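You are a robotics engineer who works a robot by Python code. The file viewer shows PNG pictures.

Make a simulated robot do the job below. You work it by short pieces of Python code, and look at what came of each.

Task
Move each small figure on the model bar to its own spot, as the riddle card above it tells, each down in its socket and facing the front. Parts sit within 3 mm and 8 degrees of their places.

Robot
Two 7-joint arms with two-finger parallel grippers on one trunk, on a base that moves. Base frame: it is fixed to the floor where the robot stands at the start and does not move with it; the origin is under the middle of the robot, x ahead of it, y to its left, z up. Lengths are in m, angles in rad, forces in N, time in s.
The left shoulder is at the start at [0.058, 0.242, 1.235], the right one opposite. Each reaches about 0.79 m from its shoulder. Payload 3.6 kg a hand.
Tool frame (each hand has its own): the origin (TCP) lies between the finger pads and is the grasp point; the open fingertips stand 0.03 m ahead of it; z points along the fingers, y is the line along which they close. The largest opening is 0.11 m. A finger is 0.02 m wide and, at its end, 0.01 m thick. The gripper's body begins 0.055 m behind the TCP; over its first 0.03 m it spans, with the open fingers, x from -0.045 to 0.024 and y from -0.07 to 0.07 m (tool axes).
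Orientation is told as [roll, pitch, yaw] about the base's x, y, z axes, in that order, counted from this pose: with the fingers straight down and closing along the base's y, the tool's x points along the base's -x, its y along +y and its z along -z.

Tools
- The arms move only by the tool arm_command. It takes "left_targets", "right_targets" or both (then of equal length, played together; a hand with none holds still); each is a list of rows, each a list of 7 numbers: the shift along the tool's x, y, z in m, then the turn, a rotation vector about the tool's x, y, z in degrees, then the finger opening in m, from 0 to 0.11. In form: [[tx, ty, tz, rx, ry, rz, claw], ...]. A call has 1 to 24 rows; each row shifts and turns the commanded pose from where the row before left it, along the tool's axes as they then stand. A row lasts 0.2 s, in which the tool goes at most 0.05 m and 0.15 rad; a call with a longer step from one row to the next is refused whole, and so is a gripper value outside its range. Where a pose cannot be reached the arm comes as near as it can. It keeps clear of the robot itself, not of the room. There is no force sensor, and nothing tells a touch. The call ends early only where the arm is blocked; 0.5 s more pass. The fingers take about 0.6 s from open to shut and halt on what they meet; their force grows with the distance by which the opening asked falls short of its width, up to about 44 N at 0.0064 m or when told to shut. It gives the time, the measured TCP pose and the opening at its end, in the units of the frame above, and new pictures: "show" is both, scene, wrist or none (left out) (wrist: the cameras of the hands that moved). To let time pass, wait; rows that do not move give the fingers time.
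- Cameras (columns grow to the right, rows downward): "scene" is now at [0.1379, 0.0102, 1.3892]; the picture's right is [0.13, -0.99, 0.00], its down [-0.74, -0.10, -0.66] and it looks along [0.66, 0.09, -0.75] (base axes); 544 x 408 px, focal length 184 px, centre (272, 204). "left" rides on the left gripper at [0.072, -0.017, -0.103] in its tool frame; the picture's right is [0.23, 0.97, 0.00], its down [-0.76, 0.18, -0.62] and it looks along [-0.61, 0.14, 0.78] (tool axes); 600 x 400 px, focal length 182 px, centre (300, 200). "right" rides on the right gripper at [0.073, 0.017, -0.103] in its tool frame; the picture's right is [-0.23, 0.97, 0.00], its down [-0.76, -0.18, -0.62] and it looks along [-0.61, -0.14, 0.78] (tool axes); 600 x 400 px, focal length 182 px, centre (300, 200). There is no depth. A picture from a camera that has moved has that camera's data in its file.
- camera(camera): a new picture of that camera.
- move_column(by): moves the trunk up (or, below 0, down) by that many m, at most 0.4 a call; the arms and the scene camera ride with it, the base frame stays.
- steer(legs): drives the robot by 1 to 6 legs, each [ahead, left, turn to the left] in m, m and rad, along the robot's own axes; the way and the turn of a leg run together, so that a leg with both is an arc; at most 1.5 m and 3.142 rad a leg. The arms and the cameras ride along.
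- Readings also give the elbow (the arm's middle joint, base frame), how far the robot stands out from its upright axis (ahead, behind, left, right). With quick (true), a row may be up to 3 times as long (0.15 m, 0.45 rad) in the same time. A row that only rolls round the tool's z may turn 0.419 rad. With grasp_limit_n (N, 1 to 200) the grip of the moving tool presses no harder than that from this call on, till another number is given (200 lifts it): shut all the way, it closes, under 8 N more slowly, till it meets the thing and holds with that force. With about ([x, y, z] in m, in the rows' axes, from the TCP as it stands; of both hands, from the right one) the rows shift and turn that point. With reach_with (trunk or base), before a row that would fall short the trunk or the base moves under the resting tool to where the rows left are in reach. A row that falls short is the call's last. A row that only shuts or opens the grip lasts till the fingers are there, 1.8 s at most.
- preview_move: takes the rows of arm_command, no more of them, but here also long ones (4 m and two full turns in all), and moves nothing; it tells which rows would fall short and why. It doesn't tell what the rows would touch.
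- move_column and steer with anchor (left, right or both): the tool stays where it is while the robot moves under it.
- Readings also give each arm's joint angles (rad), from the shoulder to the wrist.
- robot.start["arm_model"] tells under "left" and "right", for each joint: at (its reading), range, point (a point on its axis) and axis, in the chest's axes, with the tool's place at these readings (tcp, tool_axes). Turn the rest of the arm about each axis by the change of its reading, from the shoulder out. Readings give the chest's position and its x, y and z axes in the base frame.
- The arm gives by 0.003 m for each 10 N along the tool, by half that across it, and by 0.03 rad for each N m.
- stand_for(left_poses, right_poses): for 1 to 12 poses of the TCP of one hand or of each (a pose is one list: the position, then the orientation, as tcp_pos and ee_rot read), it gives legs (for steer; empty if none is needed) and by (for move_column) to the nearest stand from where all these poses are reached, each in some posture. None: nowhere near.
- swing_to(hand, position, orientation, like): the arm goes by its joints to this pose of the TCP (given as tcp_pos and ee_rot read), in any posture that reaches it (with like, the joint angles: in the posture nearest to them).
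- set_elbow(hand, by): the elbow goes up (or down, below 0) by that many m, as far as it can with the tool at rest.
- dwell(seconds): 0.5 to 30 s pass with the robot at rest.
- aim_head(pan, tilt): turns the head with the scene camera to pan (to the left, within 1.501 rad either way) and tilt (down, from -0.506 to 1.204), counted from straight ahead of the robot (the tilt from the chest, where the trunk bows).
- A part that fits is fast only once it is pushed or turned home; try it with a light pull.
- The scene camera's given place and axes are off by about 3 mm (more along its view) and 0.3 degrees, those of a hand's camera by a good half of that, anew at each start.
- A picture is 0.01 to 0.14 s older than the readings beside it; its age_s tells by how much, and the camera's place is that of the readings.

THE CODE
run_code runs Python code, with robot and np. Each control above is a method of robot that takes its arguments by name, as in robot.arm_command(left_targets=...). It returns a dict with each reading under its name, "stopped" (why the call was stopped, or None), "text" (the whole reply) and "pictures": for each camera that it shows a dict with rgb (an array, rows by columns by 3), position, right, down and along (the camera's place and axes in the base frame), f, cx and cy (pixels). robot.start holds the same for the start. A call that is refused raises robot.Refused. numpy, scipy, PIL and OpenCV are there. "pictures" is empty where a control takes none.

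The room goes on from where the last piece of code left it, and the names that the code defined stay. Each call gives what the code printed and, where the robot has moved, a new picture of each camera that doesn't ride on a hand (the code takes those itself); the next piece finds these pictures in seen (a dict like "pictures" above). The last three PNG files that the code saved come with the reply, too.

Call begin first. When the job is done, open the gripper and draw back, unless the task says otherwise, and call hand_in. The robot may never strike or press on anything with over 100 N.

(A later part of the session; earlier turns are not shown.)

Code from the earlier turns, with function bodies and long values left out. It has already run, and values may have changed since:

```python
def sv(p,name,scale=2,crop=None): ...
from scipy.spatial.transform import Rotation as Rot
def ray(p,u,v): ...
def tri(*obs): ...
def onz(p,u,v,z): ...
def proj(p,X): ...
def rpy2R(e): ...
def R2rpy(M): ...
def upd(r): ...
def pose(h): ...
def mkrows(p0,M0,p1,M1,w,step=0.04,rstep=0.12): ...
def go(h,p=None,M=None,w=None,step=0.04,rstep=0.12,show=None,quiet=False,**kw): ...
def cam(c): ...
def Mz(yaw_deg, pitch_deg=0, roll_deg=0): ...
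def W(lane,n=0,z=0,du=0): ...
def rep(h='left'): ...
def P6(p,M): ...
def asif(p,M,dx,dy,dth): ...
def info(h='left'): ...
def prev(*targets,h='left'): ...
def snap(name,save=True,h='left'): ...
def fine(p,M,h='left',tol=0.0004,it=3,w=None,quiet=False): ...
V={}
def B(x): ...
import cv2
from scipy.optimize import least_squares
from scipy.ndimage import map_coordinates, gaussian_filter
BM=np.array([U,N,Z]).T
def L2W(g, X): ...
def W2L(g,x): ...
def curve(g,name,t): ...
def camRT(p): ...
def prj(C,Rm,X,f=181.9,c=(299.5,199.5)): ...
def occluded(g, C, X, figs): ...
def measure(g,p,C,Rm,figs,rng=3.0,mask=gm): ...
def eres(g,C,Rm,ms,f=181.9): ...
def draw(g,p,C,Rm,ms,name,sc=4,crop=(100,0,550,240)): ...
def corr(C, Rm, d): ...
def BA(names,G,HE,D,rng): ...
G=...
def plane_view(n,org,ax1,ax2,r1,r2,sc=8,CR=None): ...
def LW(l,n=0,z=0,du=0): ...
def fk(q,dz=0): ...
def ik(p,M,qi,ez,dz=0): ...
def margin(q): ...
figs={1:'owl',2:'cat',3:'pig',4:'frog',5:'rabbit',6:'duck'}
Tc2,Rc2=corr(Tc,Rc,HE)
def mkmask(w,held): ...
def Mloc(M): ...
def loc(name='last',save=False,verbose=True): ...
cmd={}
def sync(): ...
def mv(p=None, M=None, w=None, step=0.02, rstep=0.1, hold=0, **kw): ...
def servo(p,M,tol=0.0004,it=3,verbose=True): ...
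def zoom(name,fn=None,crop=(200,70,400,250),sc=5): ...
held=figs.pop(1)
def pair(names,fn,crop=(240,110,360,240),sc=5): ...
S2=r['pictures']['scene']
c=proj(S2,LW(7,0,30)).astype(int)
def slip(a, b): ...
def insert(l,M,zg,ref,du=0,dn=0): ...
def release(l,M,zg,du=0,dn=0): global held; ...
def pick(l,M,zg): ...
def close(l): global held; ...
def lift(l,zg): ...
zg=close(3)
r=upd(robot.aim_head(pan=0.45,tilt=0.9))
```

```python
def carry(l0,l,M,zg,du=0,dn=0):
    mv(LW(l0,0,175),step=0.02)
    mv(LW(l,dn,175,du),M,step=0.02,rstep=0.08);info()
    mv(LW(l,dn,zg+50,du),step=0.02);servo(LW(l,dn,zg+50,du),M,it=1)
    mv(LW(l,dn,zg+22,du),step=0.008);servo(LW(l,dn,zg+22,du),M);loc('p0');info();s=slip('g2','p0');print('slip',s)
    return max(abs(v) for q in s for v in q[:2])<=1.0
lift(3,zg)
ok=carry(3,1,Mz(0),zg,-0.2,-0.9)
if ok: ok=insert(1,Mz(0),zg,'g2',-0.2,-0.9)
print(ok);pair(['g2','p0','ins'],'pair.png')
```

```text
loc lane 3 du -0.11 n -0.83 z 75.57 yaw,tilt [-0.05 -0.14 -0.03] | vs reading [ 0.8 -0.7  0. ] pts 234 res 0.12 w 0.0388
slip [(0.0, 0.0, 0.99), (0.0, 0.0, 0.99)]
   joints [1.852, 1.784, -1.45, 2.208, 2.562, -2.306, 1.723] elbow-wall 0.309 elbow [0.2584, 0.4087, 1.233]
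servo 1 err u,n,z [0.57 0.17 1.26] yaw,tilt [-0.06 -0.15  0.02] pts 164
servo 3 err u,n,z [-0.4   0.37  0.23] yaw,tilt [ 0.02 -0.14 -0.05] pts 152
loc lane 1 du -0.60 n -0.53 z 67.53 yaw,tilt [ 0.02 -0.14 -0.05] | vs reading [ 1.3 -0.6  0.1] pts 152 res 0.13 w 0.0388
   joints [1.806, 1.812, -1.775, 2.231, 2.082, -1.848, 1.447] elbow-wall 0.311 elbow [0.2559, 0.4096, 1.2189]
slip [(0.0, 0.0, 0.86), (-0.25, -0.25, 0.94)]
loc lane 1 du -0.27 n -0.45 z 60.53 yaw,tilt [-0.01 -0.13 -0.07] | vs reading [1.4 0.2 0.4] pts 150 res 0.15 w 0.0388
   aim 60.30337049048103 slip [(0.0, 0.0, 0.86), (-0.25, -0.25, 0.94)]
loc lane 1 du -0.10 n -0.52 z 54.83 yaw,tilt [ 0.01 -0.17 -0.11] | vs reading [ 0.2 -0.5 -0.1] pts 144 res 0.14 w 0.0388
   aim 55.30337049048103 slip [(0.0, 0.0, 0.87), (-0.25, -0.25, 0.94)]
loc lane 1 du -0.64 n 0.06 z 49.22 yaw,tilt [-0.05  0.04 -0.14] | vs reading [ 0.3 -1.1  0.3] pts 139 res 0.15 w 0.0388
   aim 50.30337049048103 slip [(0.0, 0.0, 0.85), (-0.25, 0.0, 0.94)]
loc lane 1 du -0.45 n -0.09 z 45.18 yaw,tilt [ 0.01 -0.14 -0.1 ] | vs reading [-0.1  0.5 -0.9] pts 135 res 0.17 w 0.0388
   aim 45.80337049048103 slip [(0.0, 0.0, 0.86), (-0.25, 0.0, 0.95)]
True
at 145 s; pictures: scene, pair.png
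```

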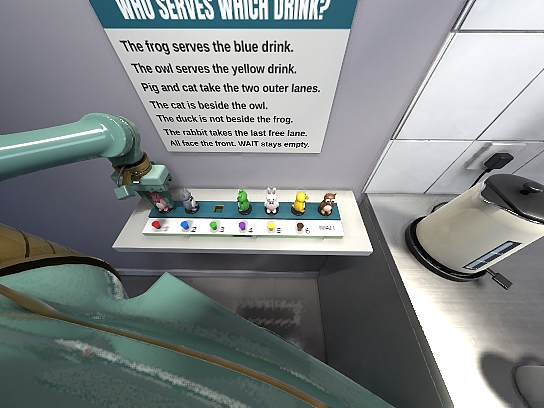

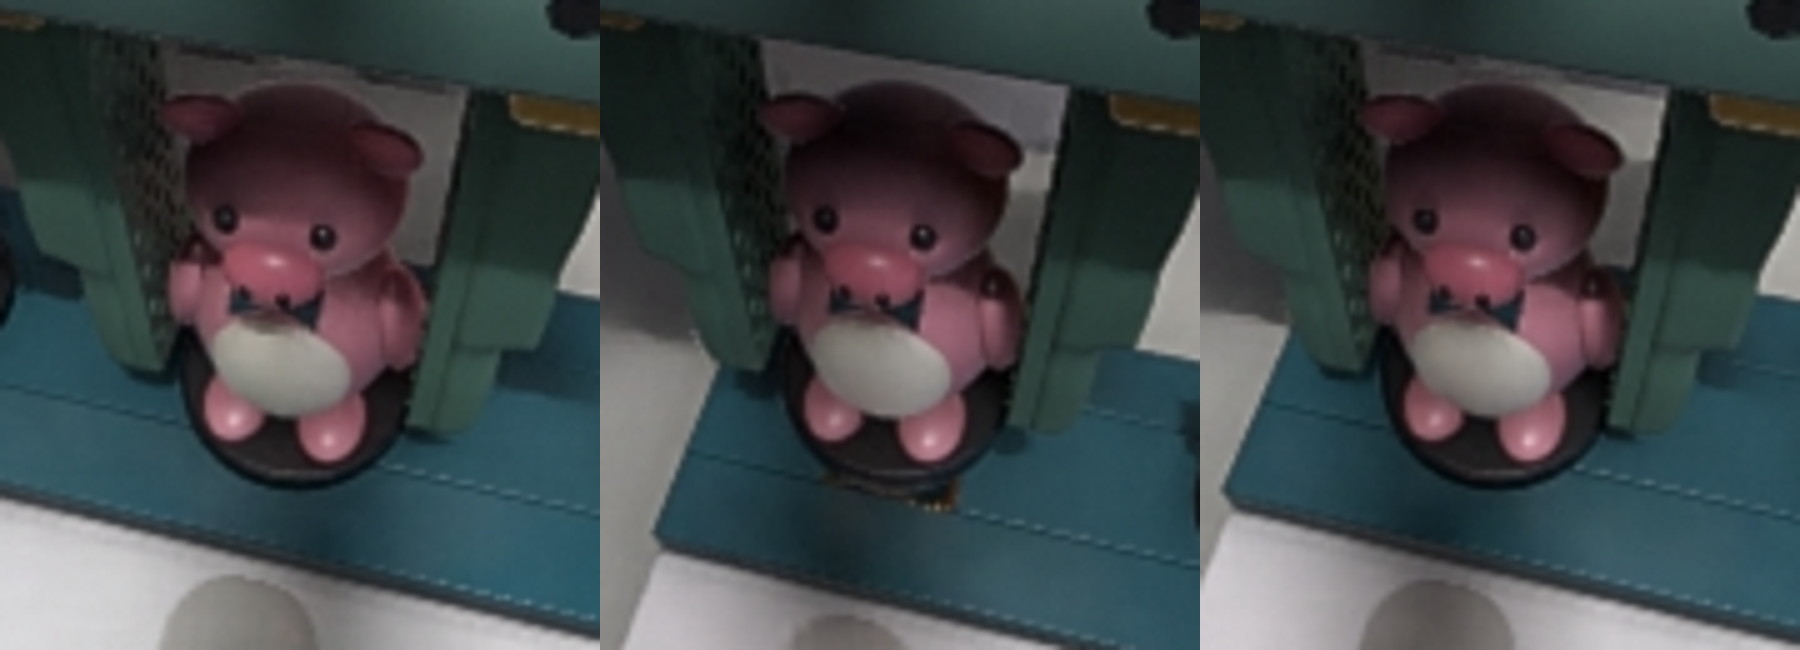

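```python
release(1,Mz(0),zg+1.0,-0.2,-0.9)
pick(5,Mz(0),48);zg=close(5);pair(['rel','g0','g2'],'pair.png')
```

```text
loc lane 1 du -0.42 n -0.14 z 45.14 yaw,tilt [-0.01 -0.16 -0.03] | vs reading [-0.   0.7 -0.8] pts 135 res 0.15 w 0.0388
loc lane 1 du -1.05 n -0.06 z 44.23 yaw,tilt [-0.32 -0.13 -0.06] | vs reading [ 0.7 -1.  -0.6] pts 147 res 0.18 w 0.0619
shift on release [(-1.0, -0.25, 0.97), (-1.0, -0.25, 0.99)]
   joints [1.78, 0.777, -1.536, 2.011, 2.349, -2.009, 2.339] elbow-wall 0.101 elbow [0.4916, 0.2121, 1.2652]
servo 1 err u,n,z [-0.14 -0.22 -0.36] yaw,tilt [ 0.14 -0.02  0.06] pts 267
servo 1 err u,n,z [0.14 0.58 0.12] yaw,tilt [ 0.13 -0.01  0.01] pts 260
servo 2 err u,n,z [-0.7   1.16 -0.47] yaw,tilt [0.09 0.03 0.04] pts 241
loc lane 5 du -0.70 n 1.17 z 47.53 yaw,tilt [0.09 0.02 0.04] | vs reading [ 1.1 -0.4 -1. ] pts 241 res 0.11 w 0.0619
   joints [1.529, 0.778, -1.571, 2.005, 2.012, -1.841, 2.253] elbow-wall 0.103 elbow [0.4897, 0.2122, 1.1981]
loc lane 5 du -0.70 n 0.76 z 48.39 yaw,tilt [-0.29 -0.12  0.06] | vs reading [ 0.8 -0.3 -0.7] pts 234 res 0.13 w 0.0389
shift on grip [(1.75, 0.5, 0.95), (0.5, 0.5, 0.98)]
at 161 s; pictures: scene, pair.png
```

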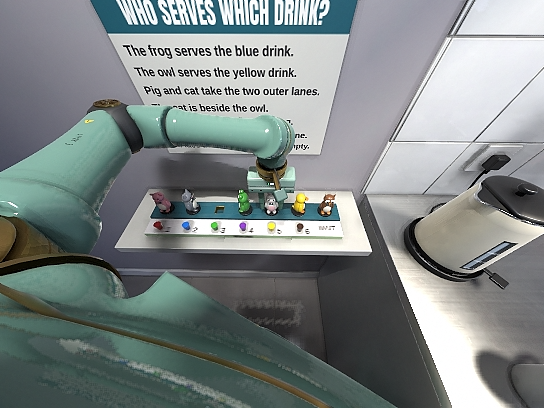

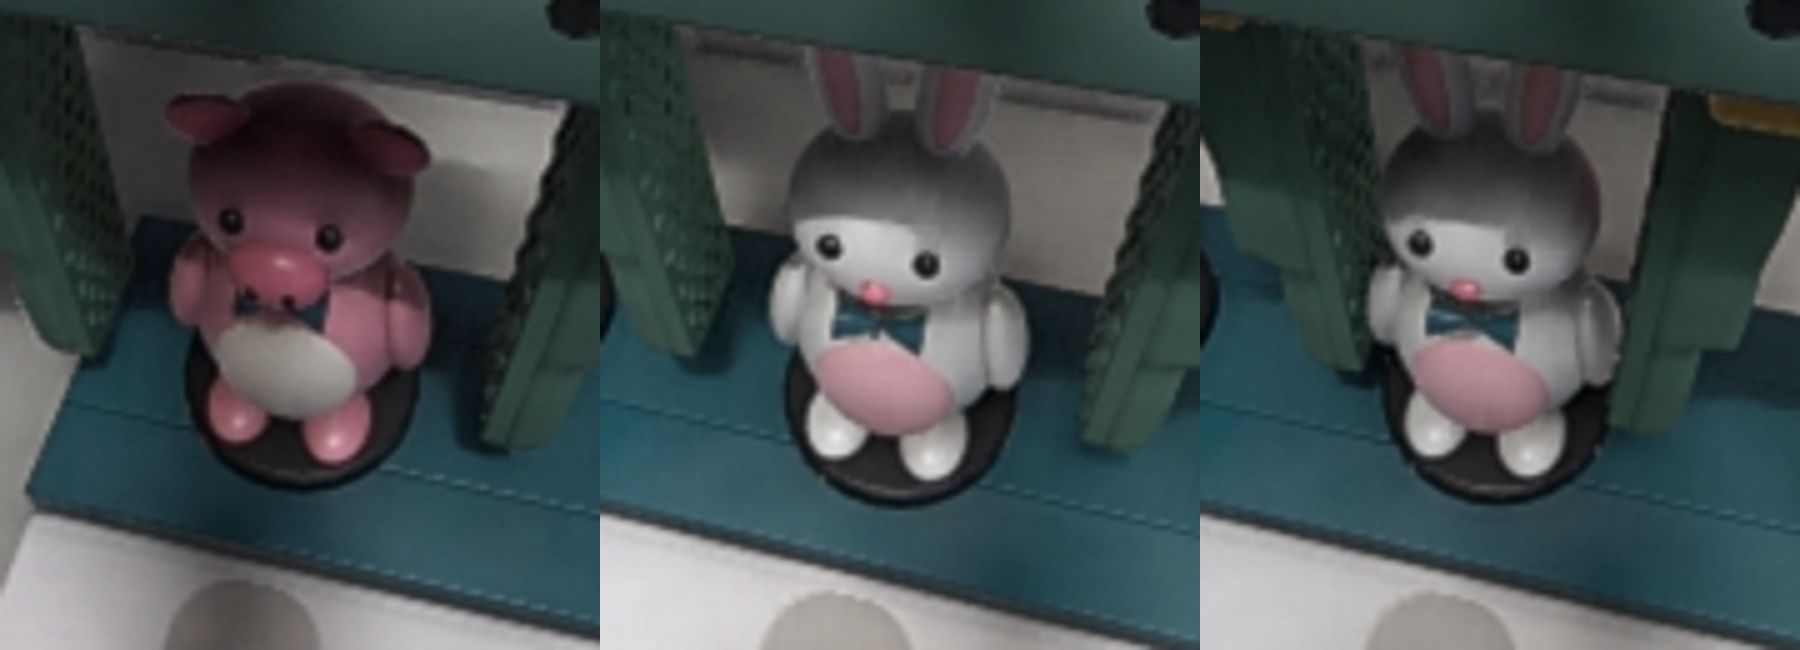

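```python
mv(w=0.05);figs[5]=held;held=None
for i in range(4):
    t,Mv=loc('g0');e=BM.T@(t-LW(5,0,48))*1000
    if abs(e[0])<0.3 and abs(e[1])<0.6: break
    cmd['p']=LW(5,0,48)+0.6*(t-LW(5,0,48));mv(LW(5,0,48))
loc('g0');zg=close(5);pair(['g0','g2'],'pair.png')
```

```text
loc lane 5 du -0.39 n 1.23 z 47.89 yaw,tilt [-0.29 -0.14  0.04] | vs reading [0.2 1.6 0.4] pts 243 res 0.13 w 0.0498
loc lane 5 du -0.20 n 0.57 z 48.54 yaw,tilt [-0.28 -0.14  0.04] | vs reading [0.6 1.4 0.3] pts 247 res 0.13 w 0.0498
loc lane 5 du -0.21 n 0.57 z 48.53 yaw,tilt [-0.28 -0.14  0.04] | vs reading [0.6 1.4 0.3] pts 247 res 0.13 w 0.0498
loc lane 5 du -0.48 n -0.06 z 48.74 yaw,tilt [-0.31  0.02  0.04] | vs reading [-0.1  0.7  0.1] pts 235 res 0.11 w 0.0391
shift on grip [(0.0, 0.5, 0.97), (0.0, 0.75, 0.99)]
at 165 s; pictures: scene, pair.png
```

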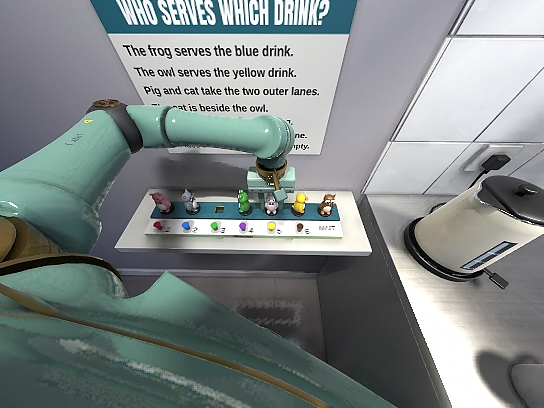

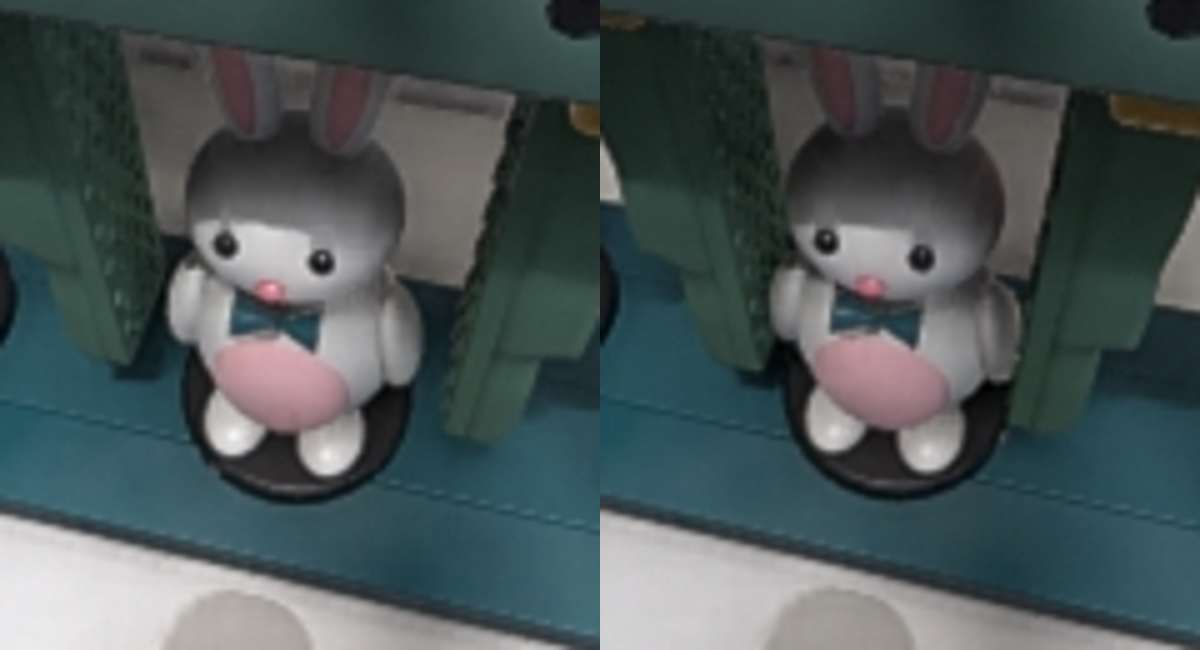

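```python
def servo(p,M,tol=0.0005,it=3,verbose=True,gain=0.7):
    p=np.array(p)
    for i in range(it+1):
        t,Mv=loc(verbose=False);rv=Rot.from_matrix(M.T@Mv).as_rotvec()
        if i==it or (np.linalg.norm(t-p)<tol and np.linalg.norm(rv)<0.007): break
        cmd['p'],cmd['M']=p+gain*(t-p),M@Rot.from_rotvec(0.5*rv).as_matrix();mv(p,M)
    if verbose:
        print('servo',i,'err u,n,z',(BM.T@(t-p)*1000).round(2),'yaw,tilt',Mloc(Mv).round(2),'pts',sum(len(m[1]) for m in V['last']['ms']))
    cmd['p'],cmd['M']=p,M
    return t,Mv
lift(5,zg)
ok=carry(5,3,Mz(0),zg,-0.3,0)
if ok: ok=insert(3,Mz(0),zg,'g2',-0.3,0)
print(ok);pair(['g2','p0','ins'],'pair.png')
```

```text
loc lane 5 du -0.77 n 1.11 z 79.49 yaw,tilt [-0.27 -0.05  0.  ] | vs reading [-0.1 -0.6 -0.2] pts 251 res 0.12 w 0.0391
slip [(0.0, 0.0, 0.99), (0.0, 0.0, 0.99)]
   joints [1.925, 1.302, -1.559, 2.239, 2.517, -2.14, 2.126] elbow-wall 0.181 elbow [0.3944, 0.346, 1.2577]
servo 1 err u,n,z [-0.95  0.37 -0.13] yaw,tilt [-0.27 -0.09  0.02] pts 253
servo 3 err u,n,z [ 0.49 -0.44 -0.01] yaw,tilt [-0.17  0.26  0.04] pts 234
loc lane 3 du 0.19 n -0.44 z 70.73 yaw,tilt [-0.17  0.26  0.04] | vs reading [ 0.5  0.5 -0.2] pts 234 res 0.12 w 0.0391
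   joints [1.627, 1.325, -1.607, 2.276, 2.075, -1.819, 1.958] elbow-wall 0.184 elbow [0.3919, 0.3461, 1.2281]
slip [(0.0, 0.0, 0.97), (0.0, 0.0, 0.98)]
loc lane 3 du -0.50 n 0.65 z 63.78 yaw,tilt [-0.3   0.38  0.04] | vs reading [-0.3  0.6  0.7] pts 225 res 0.15 w 0.0391
   aim 63.73775776663081 slip [(0.0, 0.0, 0.96), (0.0, 0.0, 0.98)]
loc lane 3 du -0.47 n 0.07 z 58.59 yaw,tilt [-0.25  0.41 -0.08] | vs reading [ 0.8 -0.4 -0.3] pts 221 res 0.15 w 0.0391
   aim 58.73775776663081 slip [(0.0, 0.0, 0.96), (0.0, 0.0, 0.98)]
loc lane 3 du -0.15 n 0.11 z 53.70 yaw,tilt [-0.27  0.39  0.06] | vs reading [ 0.2 -0.3  0.2] pts 219 res 0.15 w 0.0391
   aim 53.73775776663081 slip [(0.0, 0.0, 0.96), (0.0, 0.0, 0.99)]
loc lane 3 du 0.09 n 0.30 z 49.65 yaw,tilt [-0.28  0.41 -0.02] | vs reading [-0.1 -0.2 -0.3] pts 214 res 0.15 w 0.0391
   aim 49.23775776663081 slip [(0.0, 0.0, 0.96), (0.0, 0.0, 0.99)]
True
at 178 s; pictures: scene, pair.png
```

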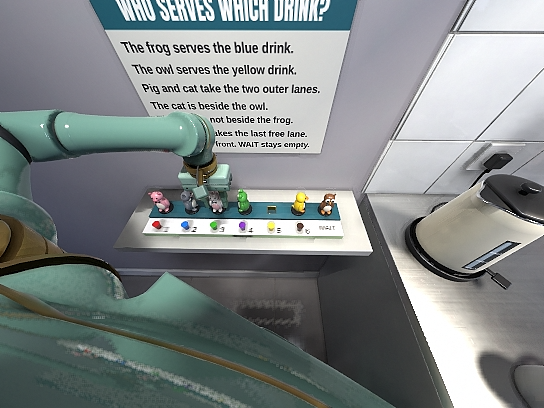

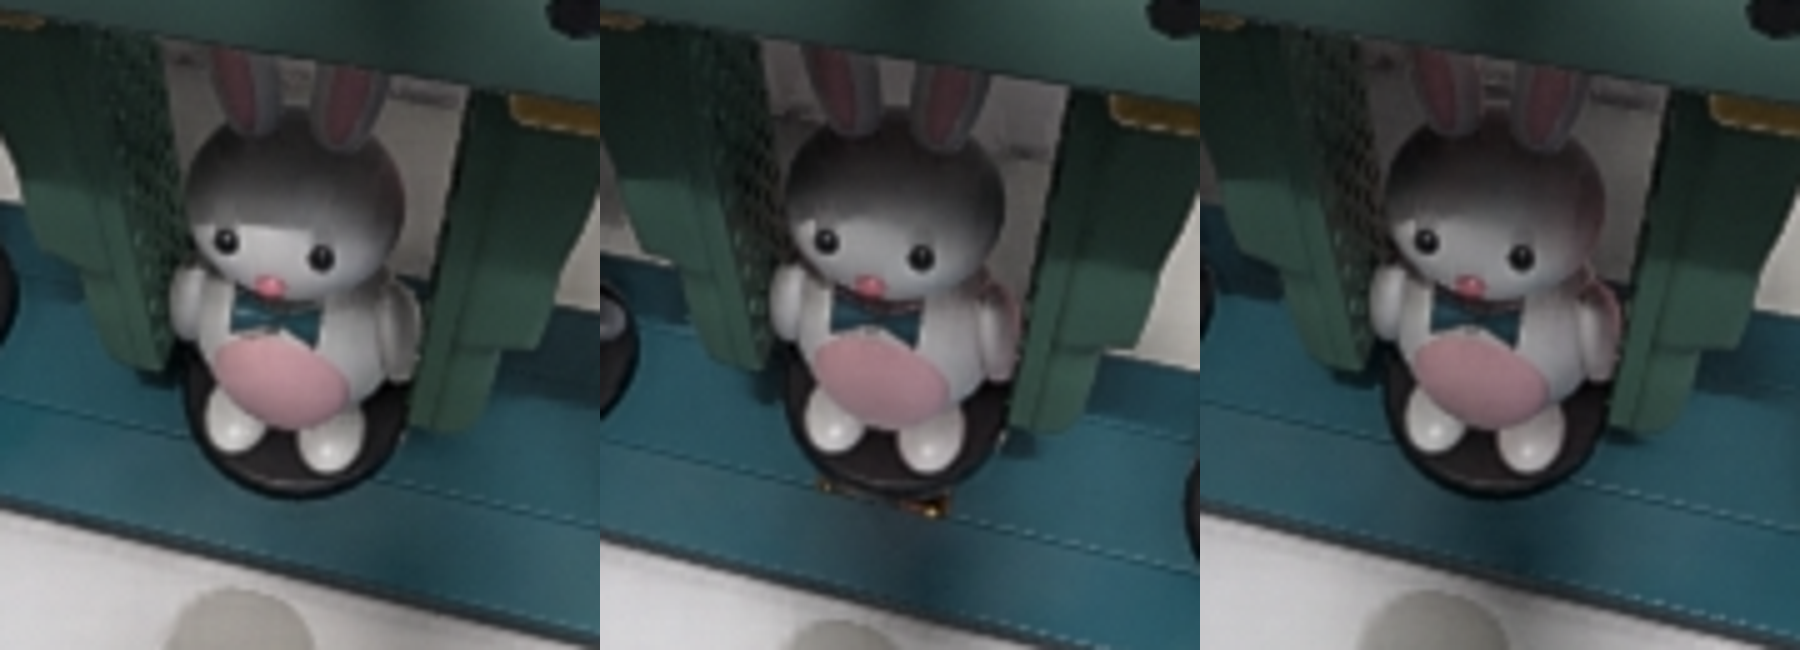

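```python
release(3,Mz(0),zg,-0.3,0)
pick(7,Mz(0),45);zg=close(7);pair(['rel','g0','g2'],'pair.png')
```

```text
loc lane 3 du -0.55 n 0.26 z 48.83 yaw,tilt [-0.27  0.4   0.04] | vs reading [-0.4 -0.6 -0.2] pts 213 res 0.15 w 0.0391
loc lane 3 du -0.23 n 0.81 z 48.15 yaw,tilt [-0.27  0.3   0.2 ] | vs reading [ 1.1 -0.2 -0.2] pts 220 res 0.19 w 0.0621
shift on release [(0.0, -0.25, 0.98), (0.5, -0.5, 0.99)]
   joints [1.815, 0.281, -1.58, 1.524, 2.335, -1.957, 2.318] elbow-wall 0.106 elbow [0.5052, 0.0602, 1.2708]
servo 1 err u,n,z [-0.55 -0.1   0.63] yaw,tilt [-0.24  0.3   0.21] pts 194
servo 1 err u,n,z [0.1  0.07 0.26] yaw,tilt [0.18 0.28 0.15] pts 186
servo 2 err u,n,z [0.5  0.27 0.18] yaw,tilt [-0.14 -0.1   0.06] pts 172
loc lane 7 du 0.50 n 0.27 z 45.18 yaw,tilt [-0.14 -0.1   0.06] | vs reading [-0.9 -0.2 -0.1] pts 172 res 0.14 w 0.0621
   joints [1.562, 0.274, -1.585, 1.504, 2.042, -1.841, 2.253] elbow-wall 0.103 elbow [0.5087, 0.0556, 1.1965]
loc lane 7 du 0.12 n 0.58 z 45.41 yaw,tilt [-0.17 -0.19 -0.08] | vs reading [-0.9 -0.3 -0.1] pts 161 res 0.14 w 0.0388
shift on grip [(-0.5, 0.25, 0.99), (-0.5, 0.25, 1.0)]
at 194 s; pictures: scene, pair.png
```

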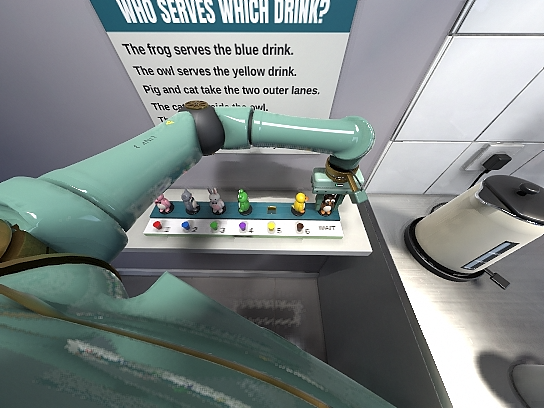

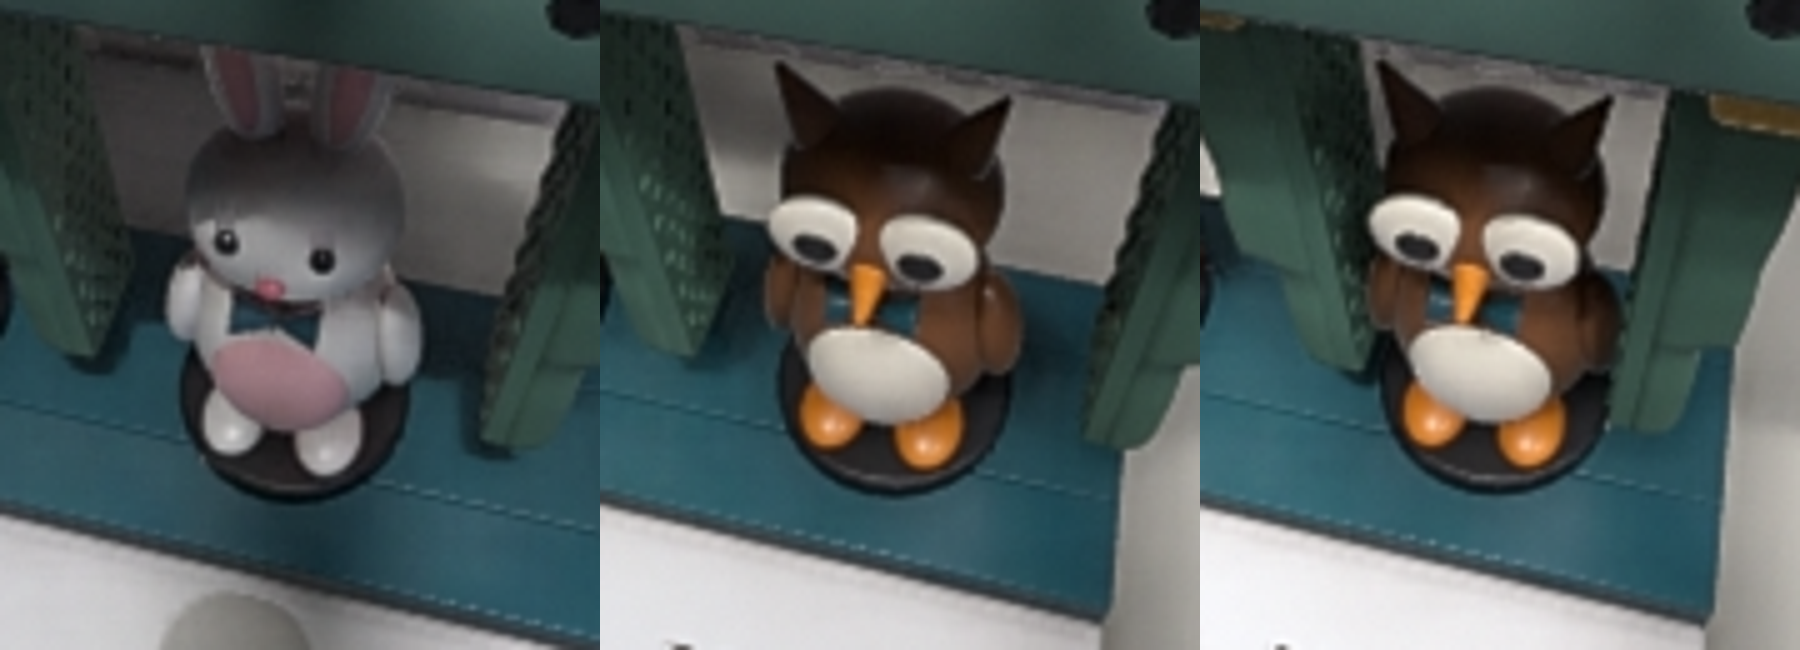

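```python
lift(7,zg)
ok=carry(7,5,Mz(0),zg,0,0.1)
if ok: ok=insert(5,Mz(0),zg,'g2',0,0.1)
print(ok)
if ok: release(5,Mz(0),zg,0,0.1)
pair(['g2','ins','rel'],'pair.png');print(figs)
print(prev((LW(4,0,150),Mz(-90)),(LW(4,0,50),Mz(-90)),(LW(4,0,175),Mz(-90)),(LW(7,0,175),Mz(0))))
```

```text
loc lane 7 du -0.50 n -0.02 z 75.20 yaw,tilt [-0.17 -0.16 -0.04] | vs reading [0.2 0.7 0.9] pts 180 res 0.11 w 0.0388
slip [(0.0, 0.0, 1.0), (0.0, 0.0, 0.99)]
   joints [1.855, 0.768, -1.55, 1.991, 2.429, -2.032, 2.347] elbow-wall 0.104 elbow [0.489, 0.2079, 1.2799]
servo 1 err u,n,z [-0.19 -0.29  0.05] yaw,tilt [-0.15 -0.17 -0.07] pts 247
servo 1 err u,n,z [-0.1   0.37  0.26] yaw,tilt [-0.14 -0.15 -0.13] pts 234
loc lane 5 du -0.10 n 0.47 z 67.65 yaw,tilt [-0.14 -0.15 -0.13] | vs reading [ 0.9 -0.8  0.1] pts 234 res 0.12 w 0.0388
   joints [1.58, 0.778, -1.564, 2.016, 2.082, -1.88, 2.274] elbow-wall 0.104 elbow [0.4888, 0.2123, 1.2141]
slip [(0.0, 0.0, 0.98), (0.0, 0.0, 0.99)]
loc lane 5 du 0.71 n 0.36 z 60.07 yaw,tilt [-0.17 -0.16 -0.15] | vs reading [-0.8 -0.6 -0.2] pts 232 res 0.11 w 0.0388
   aim 60.406183665410595 slip [(0.0, 0.0, 0.98), (0.0, 0.0, 0.99)]
loc lane 5 du 0.37 n 0.21 z 55.99 yaw,tilt [-0.18 -0.18 -0.02] | vs reading [ 0.1  0.6 -1.4] pts 227 res 0.11 w 0.0388
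   aim 55.406183665410595 slip [(0.0, 0.0, 0.98), (0.0, 0.0, 0.99)]
loc lane 5 du 0.15 n 0.38 z 50.34 yaw,tilt [-0.18 -0.17 -0.14] | vs reading [-0.9 -1.  -0.5] pts 224 res 0.10 w 0.0388
   aim 50.406183665410595 slip [(0.0, 0.0, 0.98), (0.0, 0.0, 0.99)]
loc lane 5 du -0.37 n 0.30 z 46.37 yaw,tilt [-0.16 -0.12 -0.05] | vs reading [ 0.6 -0.3  0.1] pts 220 res 0.11 w 0.0388
   aim 45.906183665410595 slip [(0.0, 0.0, 0.98), (0.0, 0.0, 0.99)]
True
loc lane 5 du -0.12 n 0.57 z 45.14 yaw,tilt [-0.16 -0.15 -0.1 ] | vs reading [0.8 0.6 0.6] pts 220 res 0.12 w 0.0388
loc lane 5 du 0.19 n 0.20 z 44.31 yaw,tilt [-0.17  0.33 -0.07] | vs reading [-1.  -0.1 -0. ] pts 227 res 0.11 w 0.0621
shift on release [(0.0, 1.0, 0.98), (0.5, 1.0, 1.0)]
{2: 'cat', 4: 'frog', 6: 'duck', 1: 'pig', 3: 'rabbit', 5: 'owl'}
every row is in reach
at 210 s; pictures: scene, pair.png
```

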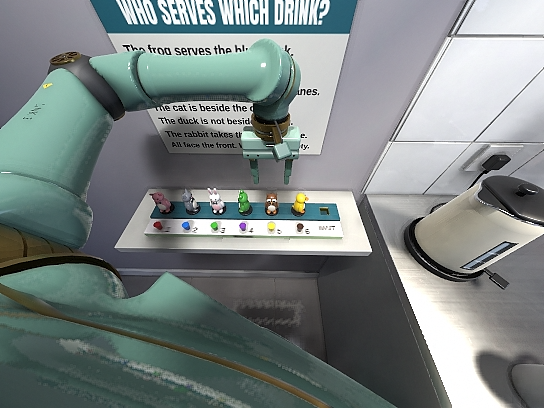

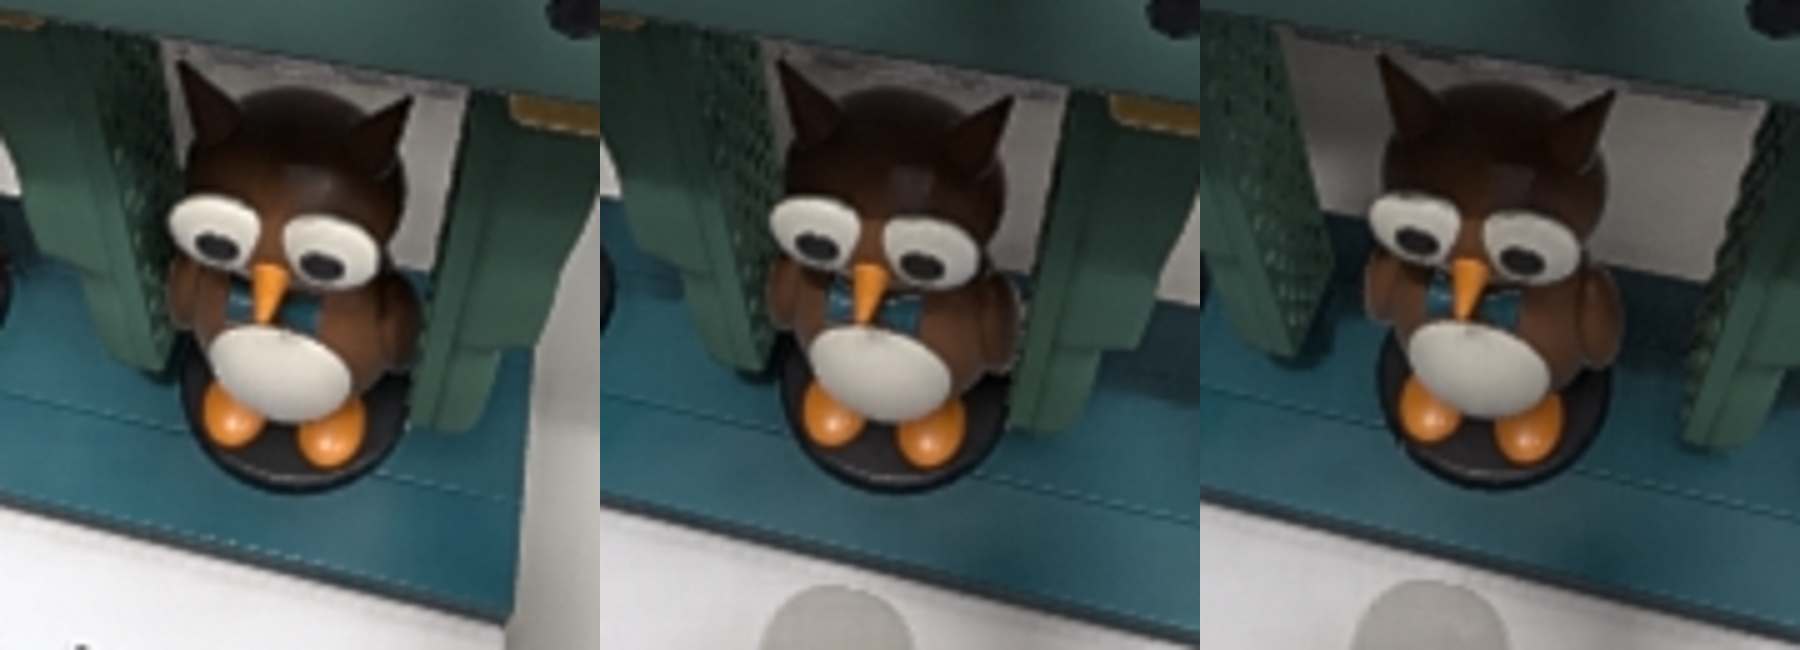

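```python
mv(LW(4,0,160),Mz(-90),step=0.02,rstep=0.1);loc('y');
pick(4,Mz(-90),45);zoom('g0',crop=(170,40,430,250),sc=4)
S2=cam('scene');c=proj(S2,LW(4,0,70)).astype(int);sv(S2,'sc2.png',8,(c[0]-60,c[1]-60,c[0]+60,c[1]+50))
```

```text
loc lane 4 du 0.09 n -1.31 z 159.74 yaw,tilt [-89.88   0.14  -0.1 ] | vs reading [ 0.6 -0.4 -0.6] pts 140 res 0.15 w 0.0621
   joints [1.529, 1.011, -1.204, 2.168, 2.47, -2.281, 0.852] elbow-wall 0.128 elbow [0.4567, 0.2793, 1.2142]
servo 1 err u,n,z [ 0.14  0.2  -0.67] yaw,tilt [-90.09   0.16   0.1 ] pts 116
servo 1 err u,n,z [ 0.76 -0.08  0.23] yaw,tilt [-8.997e+01  8.000e-02  1.000e-01] pts 79
servo 0 err u,n,z [ 0.14 -0.3   0.32] yaw,tilt [-8.994e+01  8.000e-02  1.000e-01] pts 68
loc lane 4 du 0.16 n -0.30 z 45.31 yaw,tilt [-8.994e+01  8.000e-02  1.000e-01] | vs reading [ 1.6 -0.9 -0.4] pts 69 res 0.32 w 0.0621
   joints [1.147, 0.998, -1.136, 2.166, 2.046, -2.108, 0.679] elbow-wall 0.143 elbow [0.4411, 0.2798, 1.1481]
at 218 s; pictures: scene, g0.png, sc2.png
```

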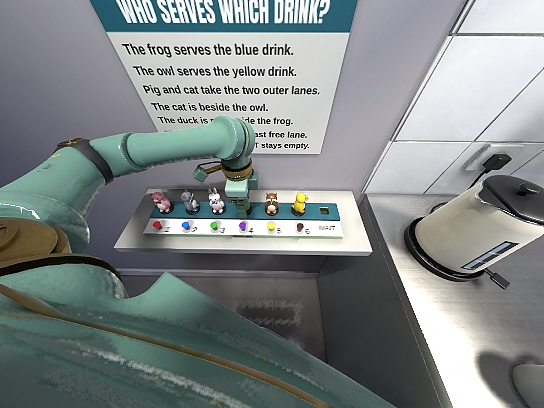

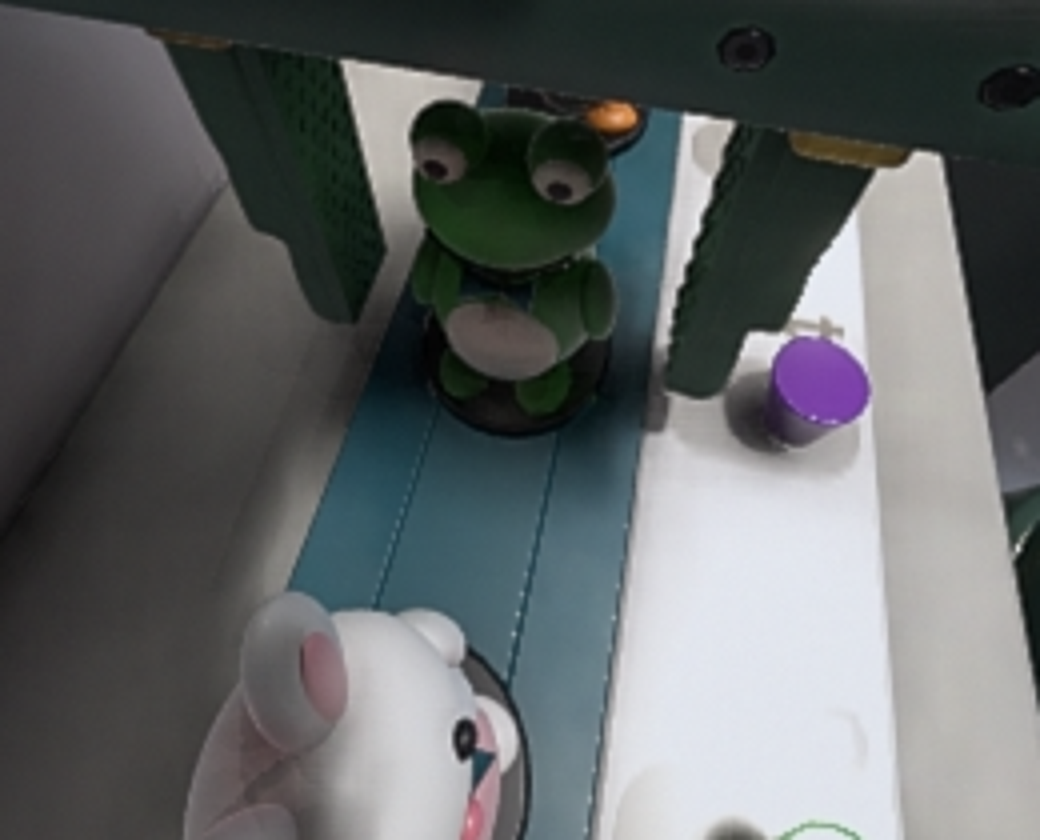

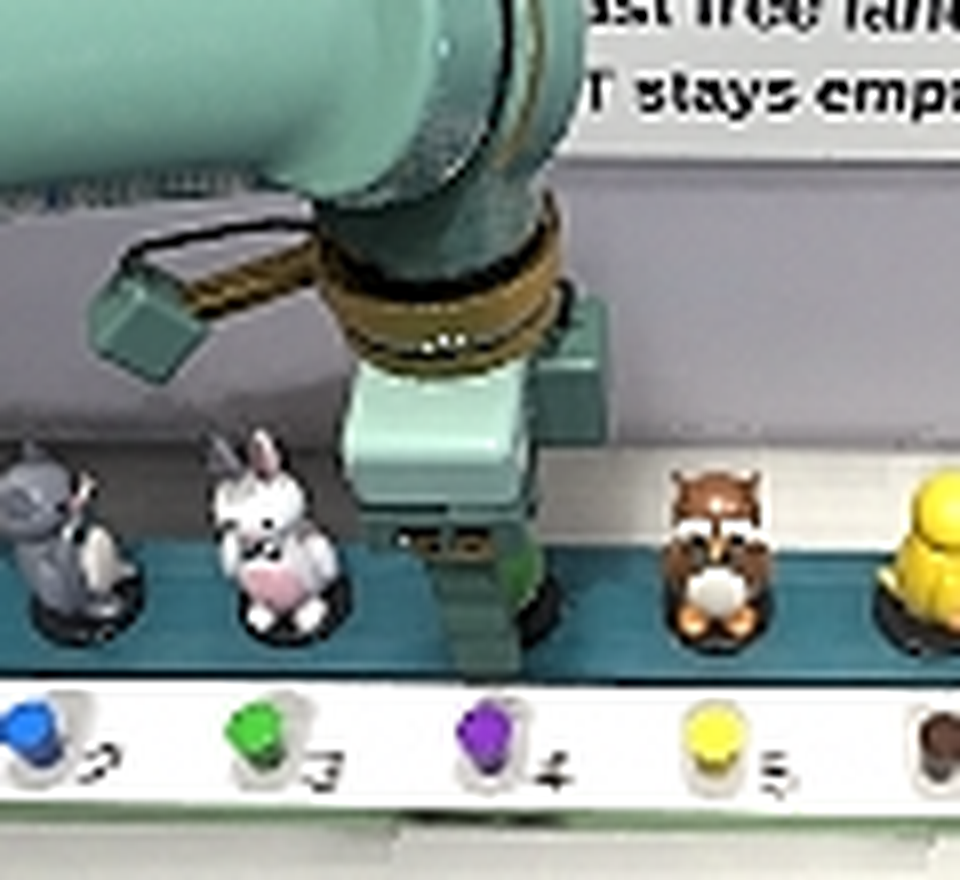

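```python
def disc_in_hand(name,zg):
    img=gaussian_filter(V[name]['rgb'].astype(float),(0.5,0.5,0));a=np.radians(np.linspace(-65,45,23));x=np.zeros(2)
    def uvf(x,a): return prj(Tc2,Rc2,np.c_[x[0]+G['dr']*np.cos(a),x[1]+G['dr']*np.sin(a),zg+0*a]/1000)[0]
    for it in range(2):
        uv=uvf(x,a);tn=uvf(x,a+1e-3)-uv;tn/=np.linalg.norm(tn,axis=1)[:,None];nr=np.c_[-tn[:,1],tn[:,0]]
        if nr[11,1]>0: nr=-nr
        s=np.arange(-3,3.01,.25);pts=[]
        for i in range(len(a)):
            q=uv[i]+s[:,None]*nr[i];pr=map_coordinates(img[:,:,2]-img[:,:,0]*0.5,[q[:,1],q[:,0]],order=1);g=pr[4:]-pr[:-4];j=np.argmax(g)
            w=np.clip(g-0.7*g[j],0,None)*(abs(np.arange(len(g))-j)<=4);pts.append(uv[i]+nr[i]*(w*s[2:-2]).sum()/w.sum())
        x=least_squares(lambda x:((uvf(x,a)-np.array(pts))*nr).sum(1),x,loss='cauchy',f_scale=0.3).x
    return x.round(2)
print('owl ref (seated, TCP du 0.19 n 0.2):',disc_in_hand('rel',44.31))
zg=close(4);print('frog disc in tool x,y',disc_in_hand('g0',45.31),disc_in_hand('g2',zg))
lift(4,zg);pair(['g0','g2','g4'],'pair.png')
```

```text
owl ref (seated, TCP du 0.19 n 0.2): [-0.38  0.41]
loc lane 4 du 0.62 n -0.19 z 45.32 yaw,tilt [-9.004e+01 -1.000e-01 -4.000e-02] | vs reading [ 0.1 -1.6 -0.6] pts 61 res 0.23 w 0.0389
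shift on grip [(-0.25, -1.25, 0.97), (0.0, -1.0, 0.99)]
frog disc in tool x,y [0.33 0.51] [0.91 0.1 ]
loc lane 4 du 1.00 n 0.67 z 75.64 yaw,tilt [-9.003e+01 -6.000e-02 -7.000e-02] | vs reading [ 0.4 -1.1 -0.8] pts 72 res 0.18 w 0.0389
slip [(0.0, 0.0, 0.98), (0.0, -0.25, 0.98)]
at 224 s; pictures: scene, pair.png
```

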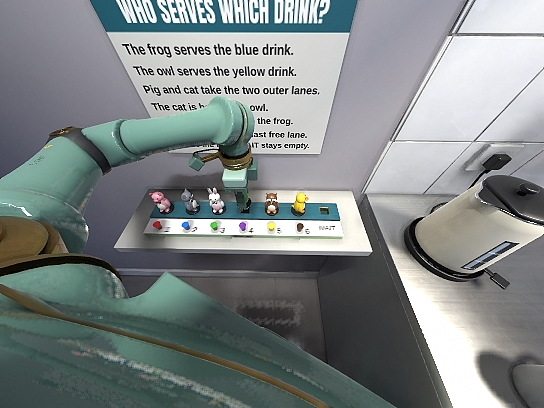

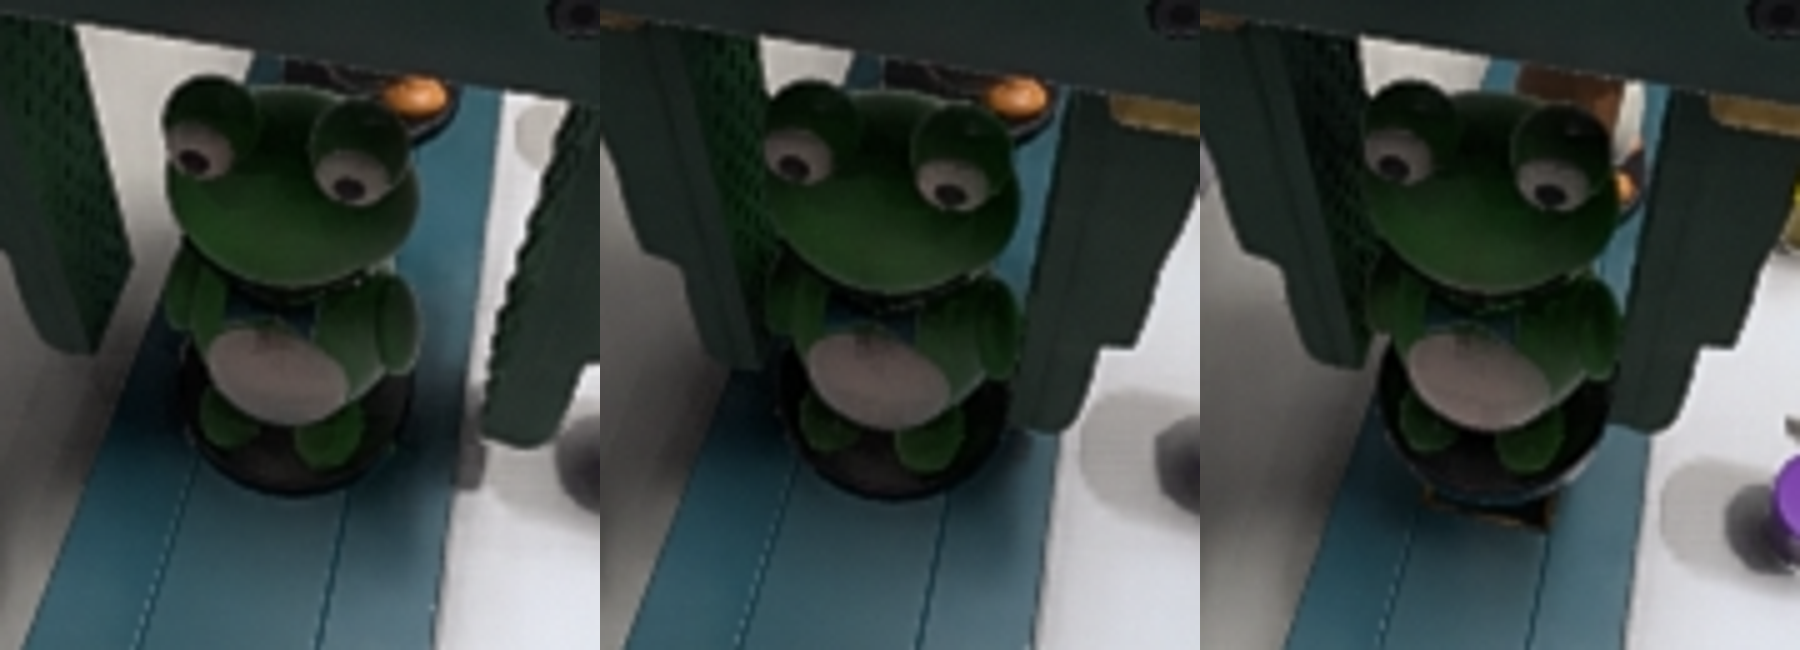

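```python
ok=carry(4,7,Mz(0),zg,0.1,0.8)
if ok: ok=insert(7,Mz(0),zg,'g2',0.1,0.8)
print(ok);pair(['g2','p0','ins'],'pair.png')
```

```text
joints [1.861, 0.271, -1.599, 1.482, 2.386, -1.962, 2.29] elbow-wall 0.11 elbow [0.5022, 0.0562, 1.2937]
servo 1 err u,n,z [-0.11  0.04 -0.2 ] yaw,tilt [0.14 0.09 0.08] pts 165
servo 3 err u,n,z [-0.58 -0.07 -0.22] yaw,tilt [0.17 0.11 0.03] pts 157
loc lane 7 du -0.48 n 0.73 z 67.10 yaw,tilt [0.17 0.11 0.03] | vs reading [-0.2 -0.4 -0.2] pts 158 res 0.11 w 0.0389
   joints [1.648, 0.278, -1.651, 1.511, 2.103, -1.785, 2.236] elbow-wall 0.104 elbow [0.5073, 0.0578, 1.2267]
slip [(-0.75, 1.25, 0.65), (0.0, 0.5, 0.88)]
False
at 234 s; pictures: scene, pair.png
```

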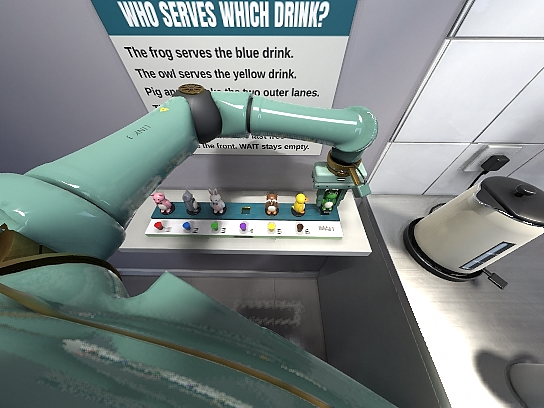

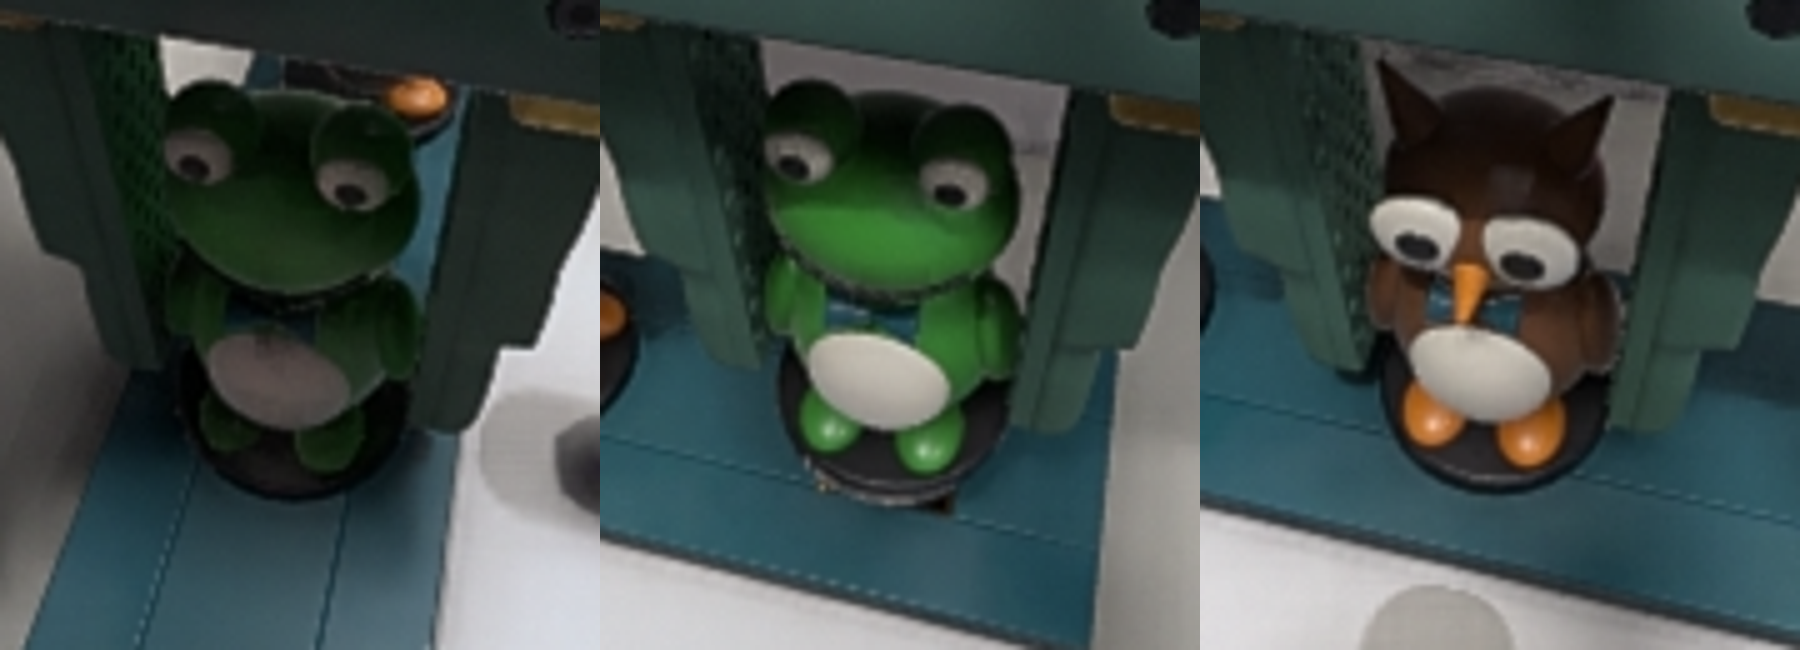

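```python
ok=insert(7,Mz(0),zg,'p0',0.3,0.8)
print(ok)
if ok: release(7,Mz(0),zg,0.3,0.8)
pair(['p0','ins','rel'],'pair.png');print(figs);info()
```

```text
loc lane 7 du -0.23 n 1.50 z 59.51 yaw,tilt [ 0.14  0.1  -0.04] | vs reading [-1.1 -0.2 -0.3] pts 155 res 0.12 w 0.0389
   aim 60.31584527284758 slip [(0.0, 0.0, 1.0), (0.0, 0.0, 1.0)]
loc lane 7 du -0.43 n 1.16 z 55.44 yaw,tilt [ 0.12  0.16 -0.01] | vs reading [1.6 0.5 0.1] pts 148 res 0.13 w 0.0389
   aim 55.31584527284758 slip [(0.0, 0.0, 1.0), (0.0, 0.0, 1.0)]
loc lane 7 du -0.19 n 1.42 z 51.51 yaw,tilt [ 0.05 -0.07 -0.05] | vs reading [0.2 0.4 0.8] pts 146 res 0.13 w 0.0389
   aim 50.31584527284758 slip [(0.0, 0.0, 0.99), (0.0, 0.0, 1.0)]
loc lane 7 du -0.21 n 1.22 z 45.79 yaw,tilt [ 0.09 -0.08 -0.04] | vs reading [-0.  -0.1  0. ] pts 142 res 0.13 w 0.0389
   aim 45.81584527284758 slip [(0.0, 0.0, 0.99), (0.0, 0.0, 0.99)]
True
loc lane 7 du -0.20 n 1.17 z 44.89 yaw,tilt [ 0.05 -0.08 -0.04] | vs reading [-0.1  0.4  0.7] pts 141 res 0.12 w 0.0389
loc lane 7 du -0.36 n 1.05 z 44.44 yaw,tilt [ 0.06 -0.14 -0.05] | vs reading [ 0.  -0.3  0.2] pts 151 res 0.13 w 0.0623
shift on release [(-0.5, 0.5, 0.97), (-0.5, 0.25, 0.99)]
{2: 'cat', 6: 'duck', 1: 'pig', 3: 'rabbit', 5: 'owl', 7: 'frog'}
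   joints [1.81, 0.278, -1.618, 1.513, 2.318, -1.911, 2.29] elbow-wall 0.105 elbow [0.5064, 0.0602, 1.2776]
at 241 s; pictures: scene, pair.png
```

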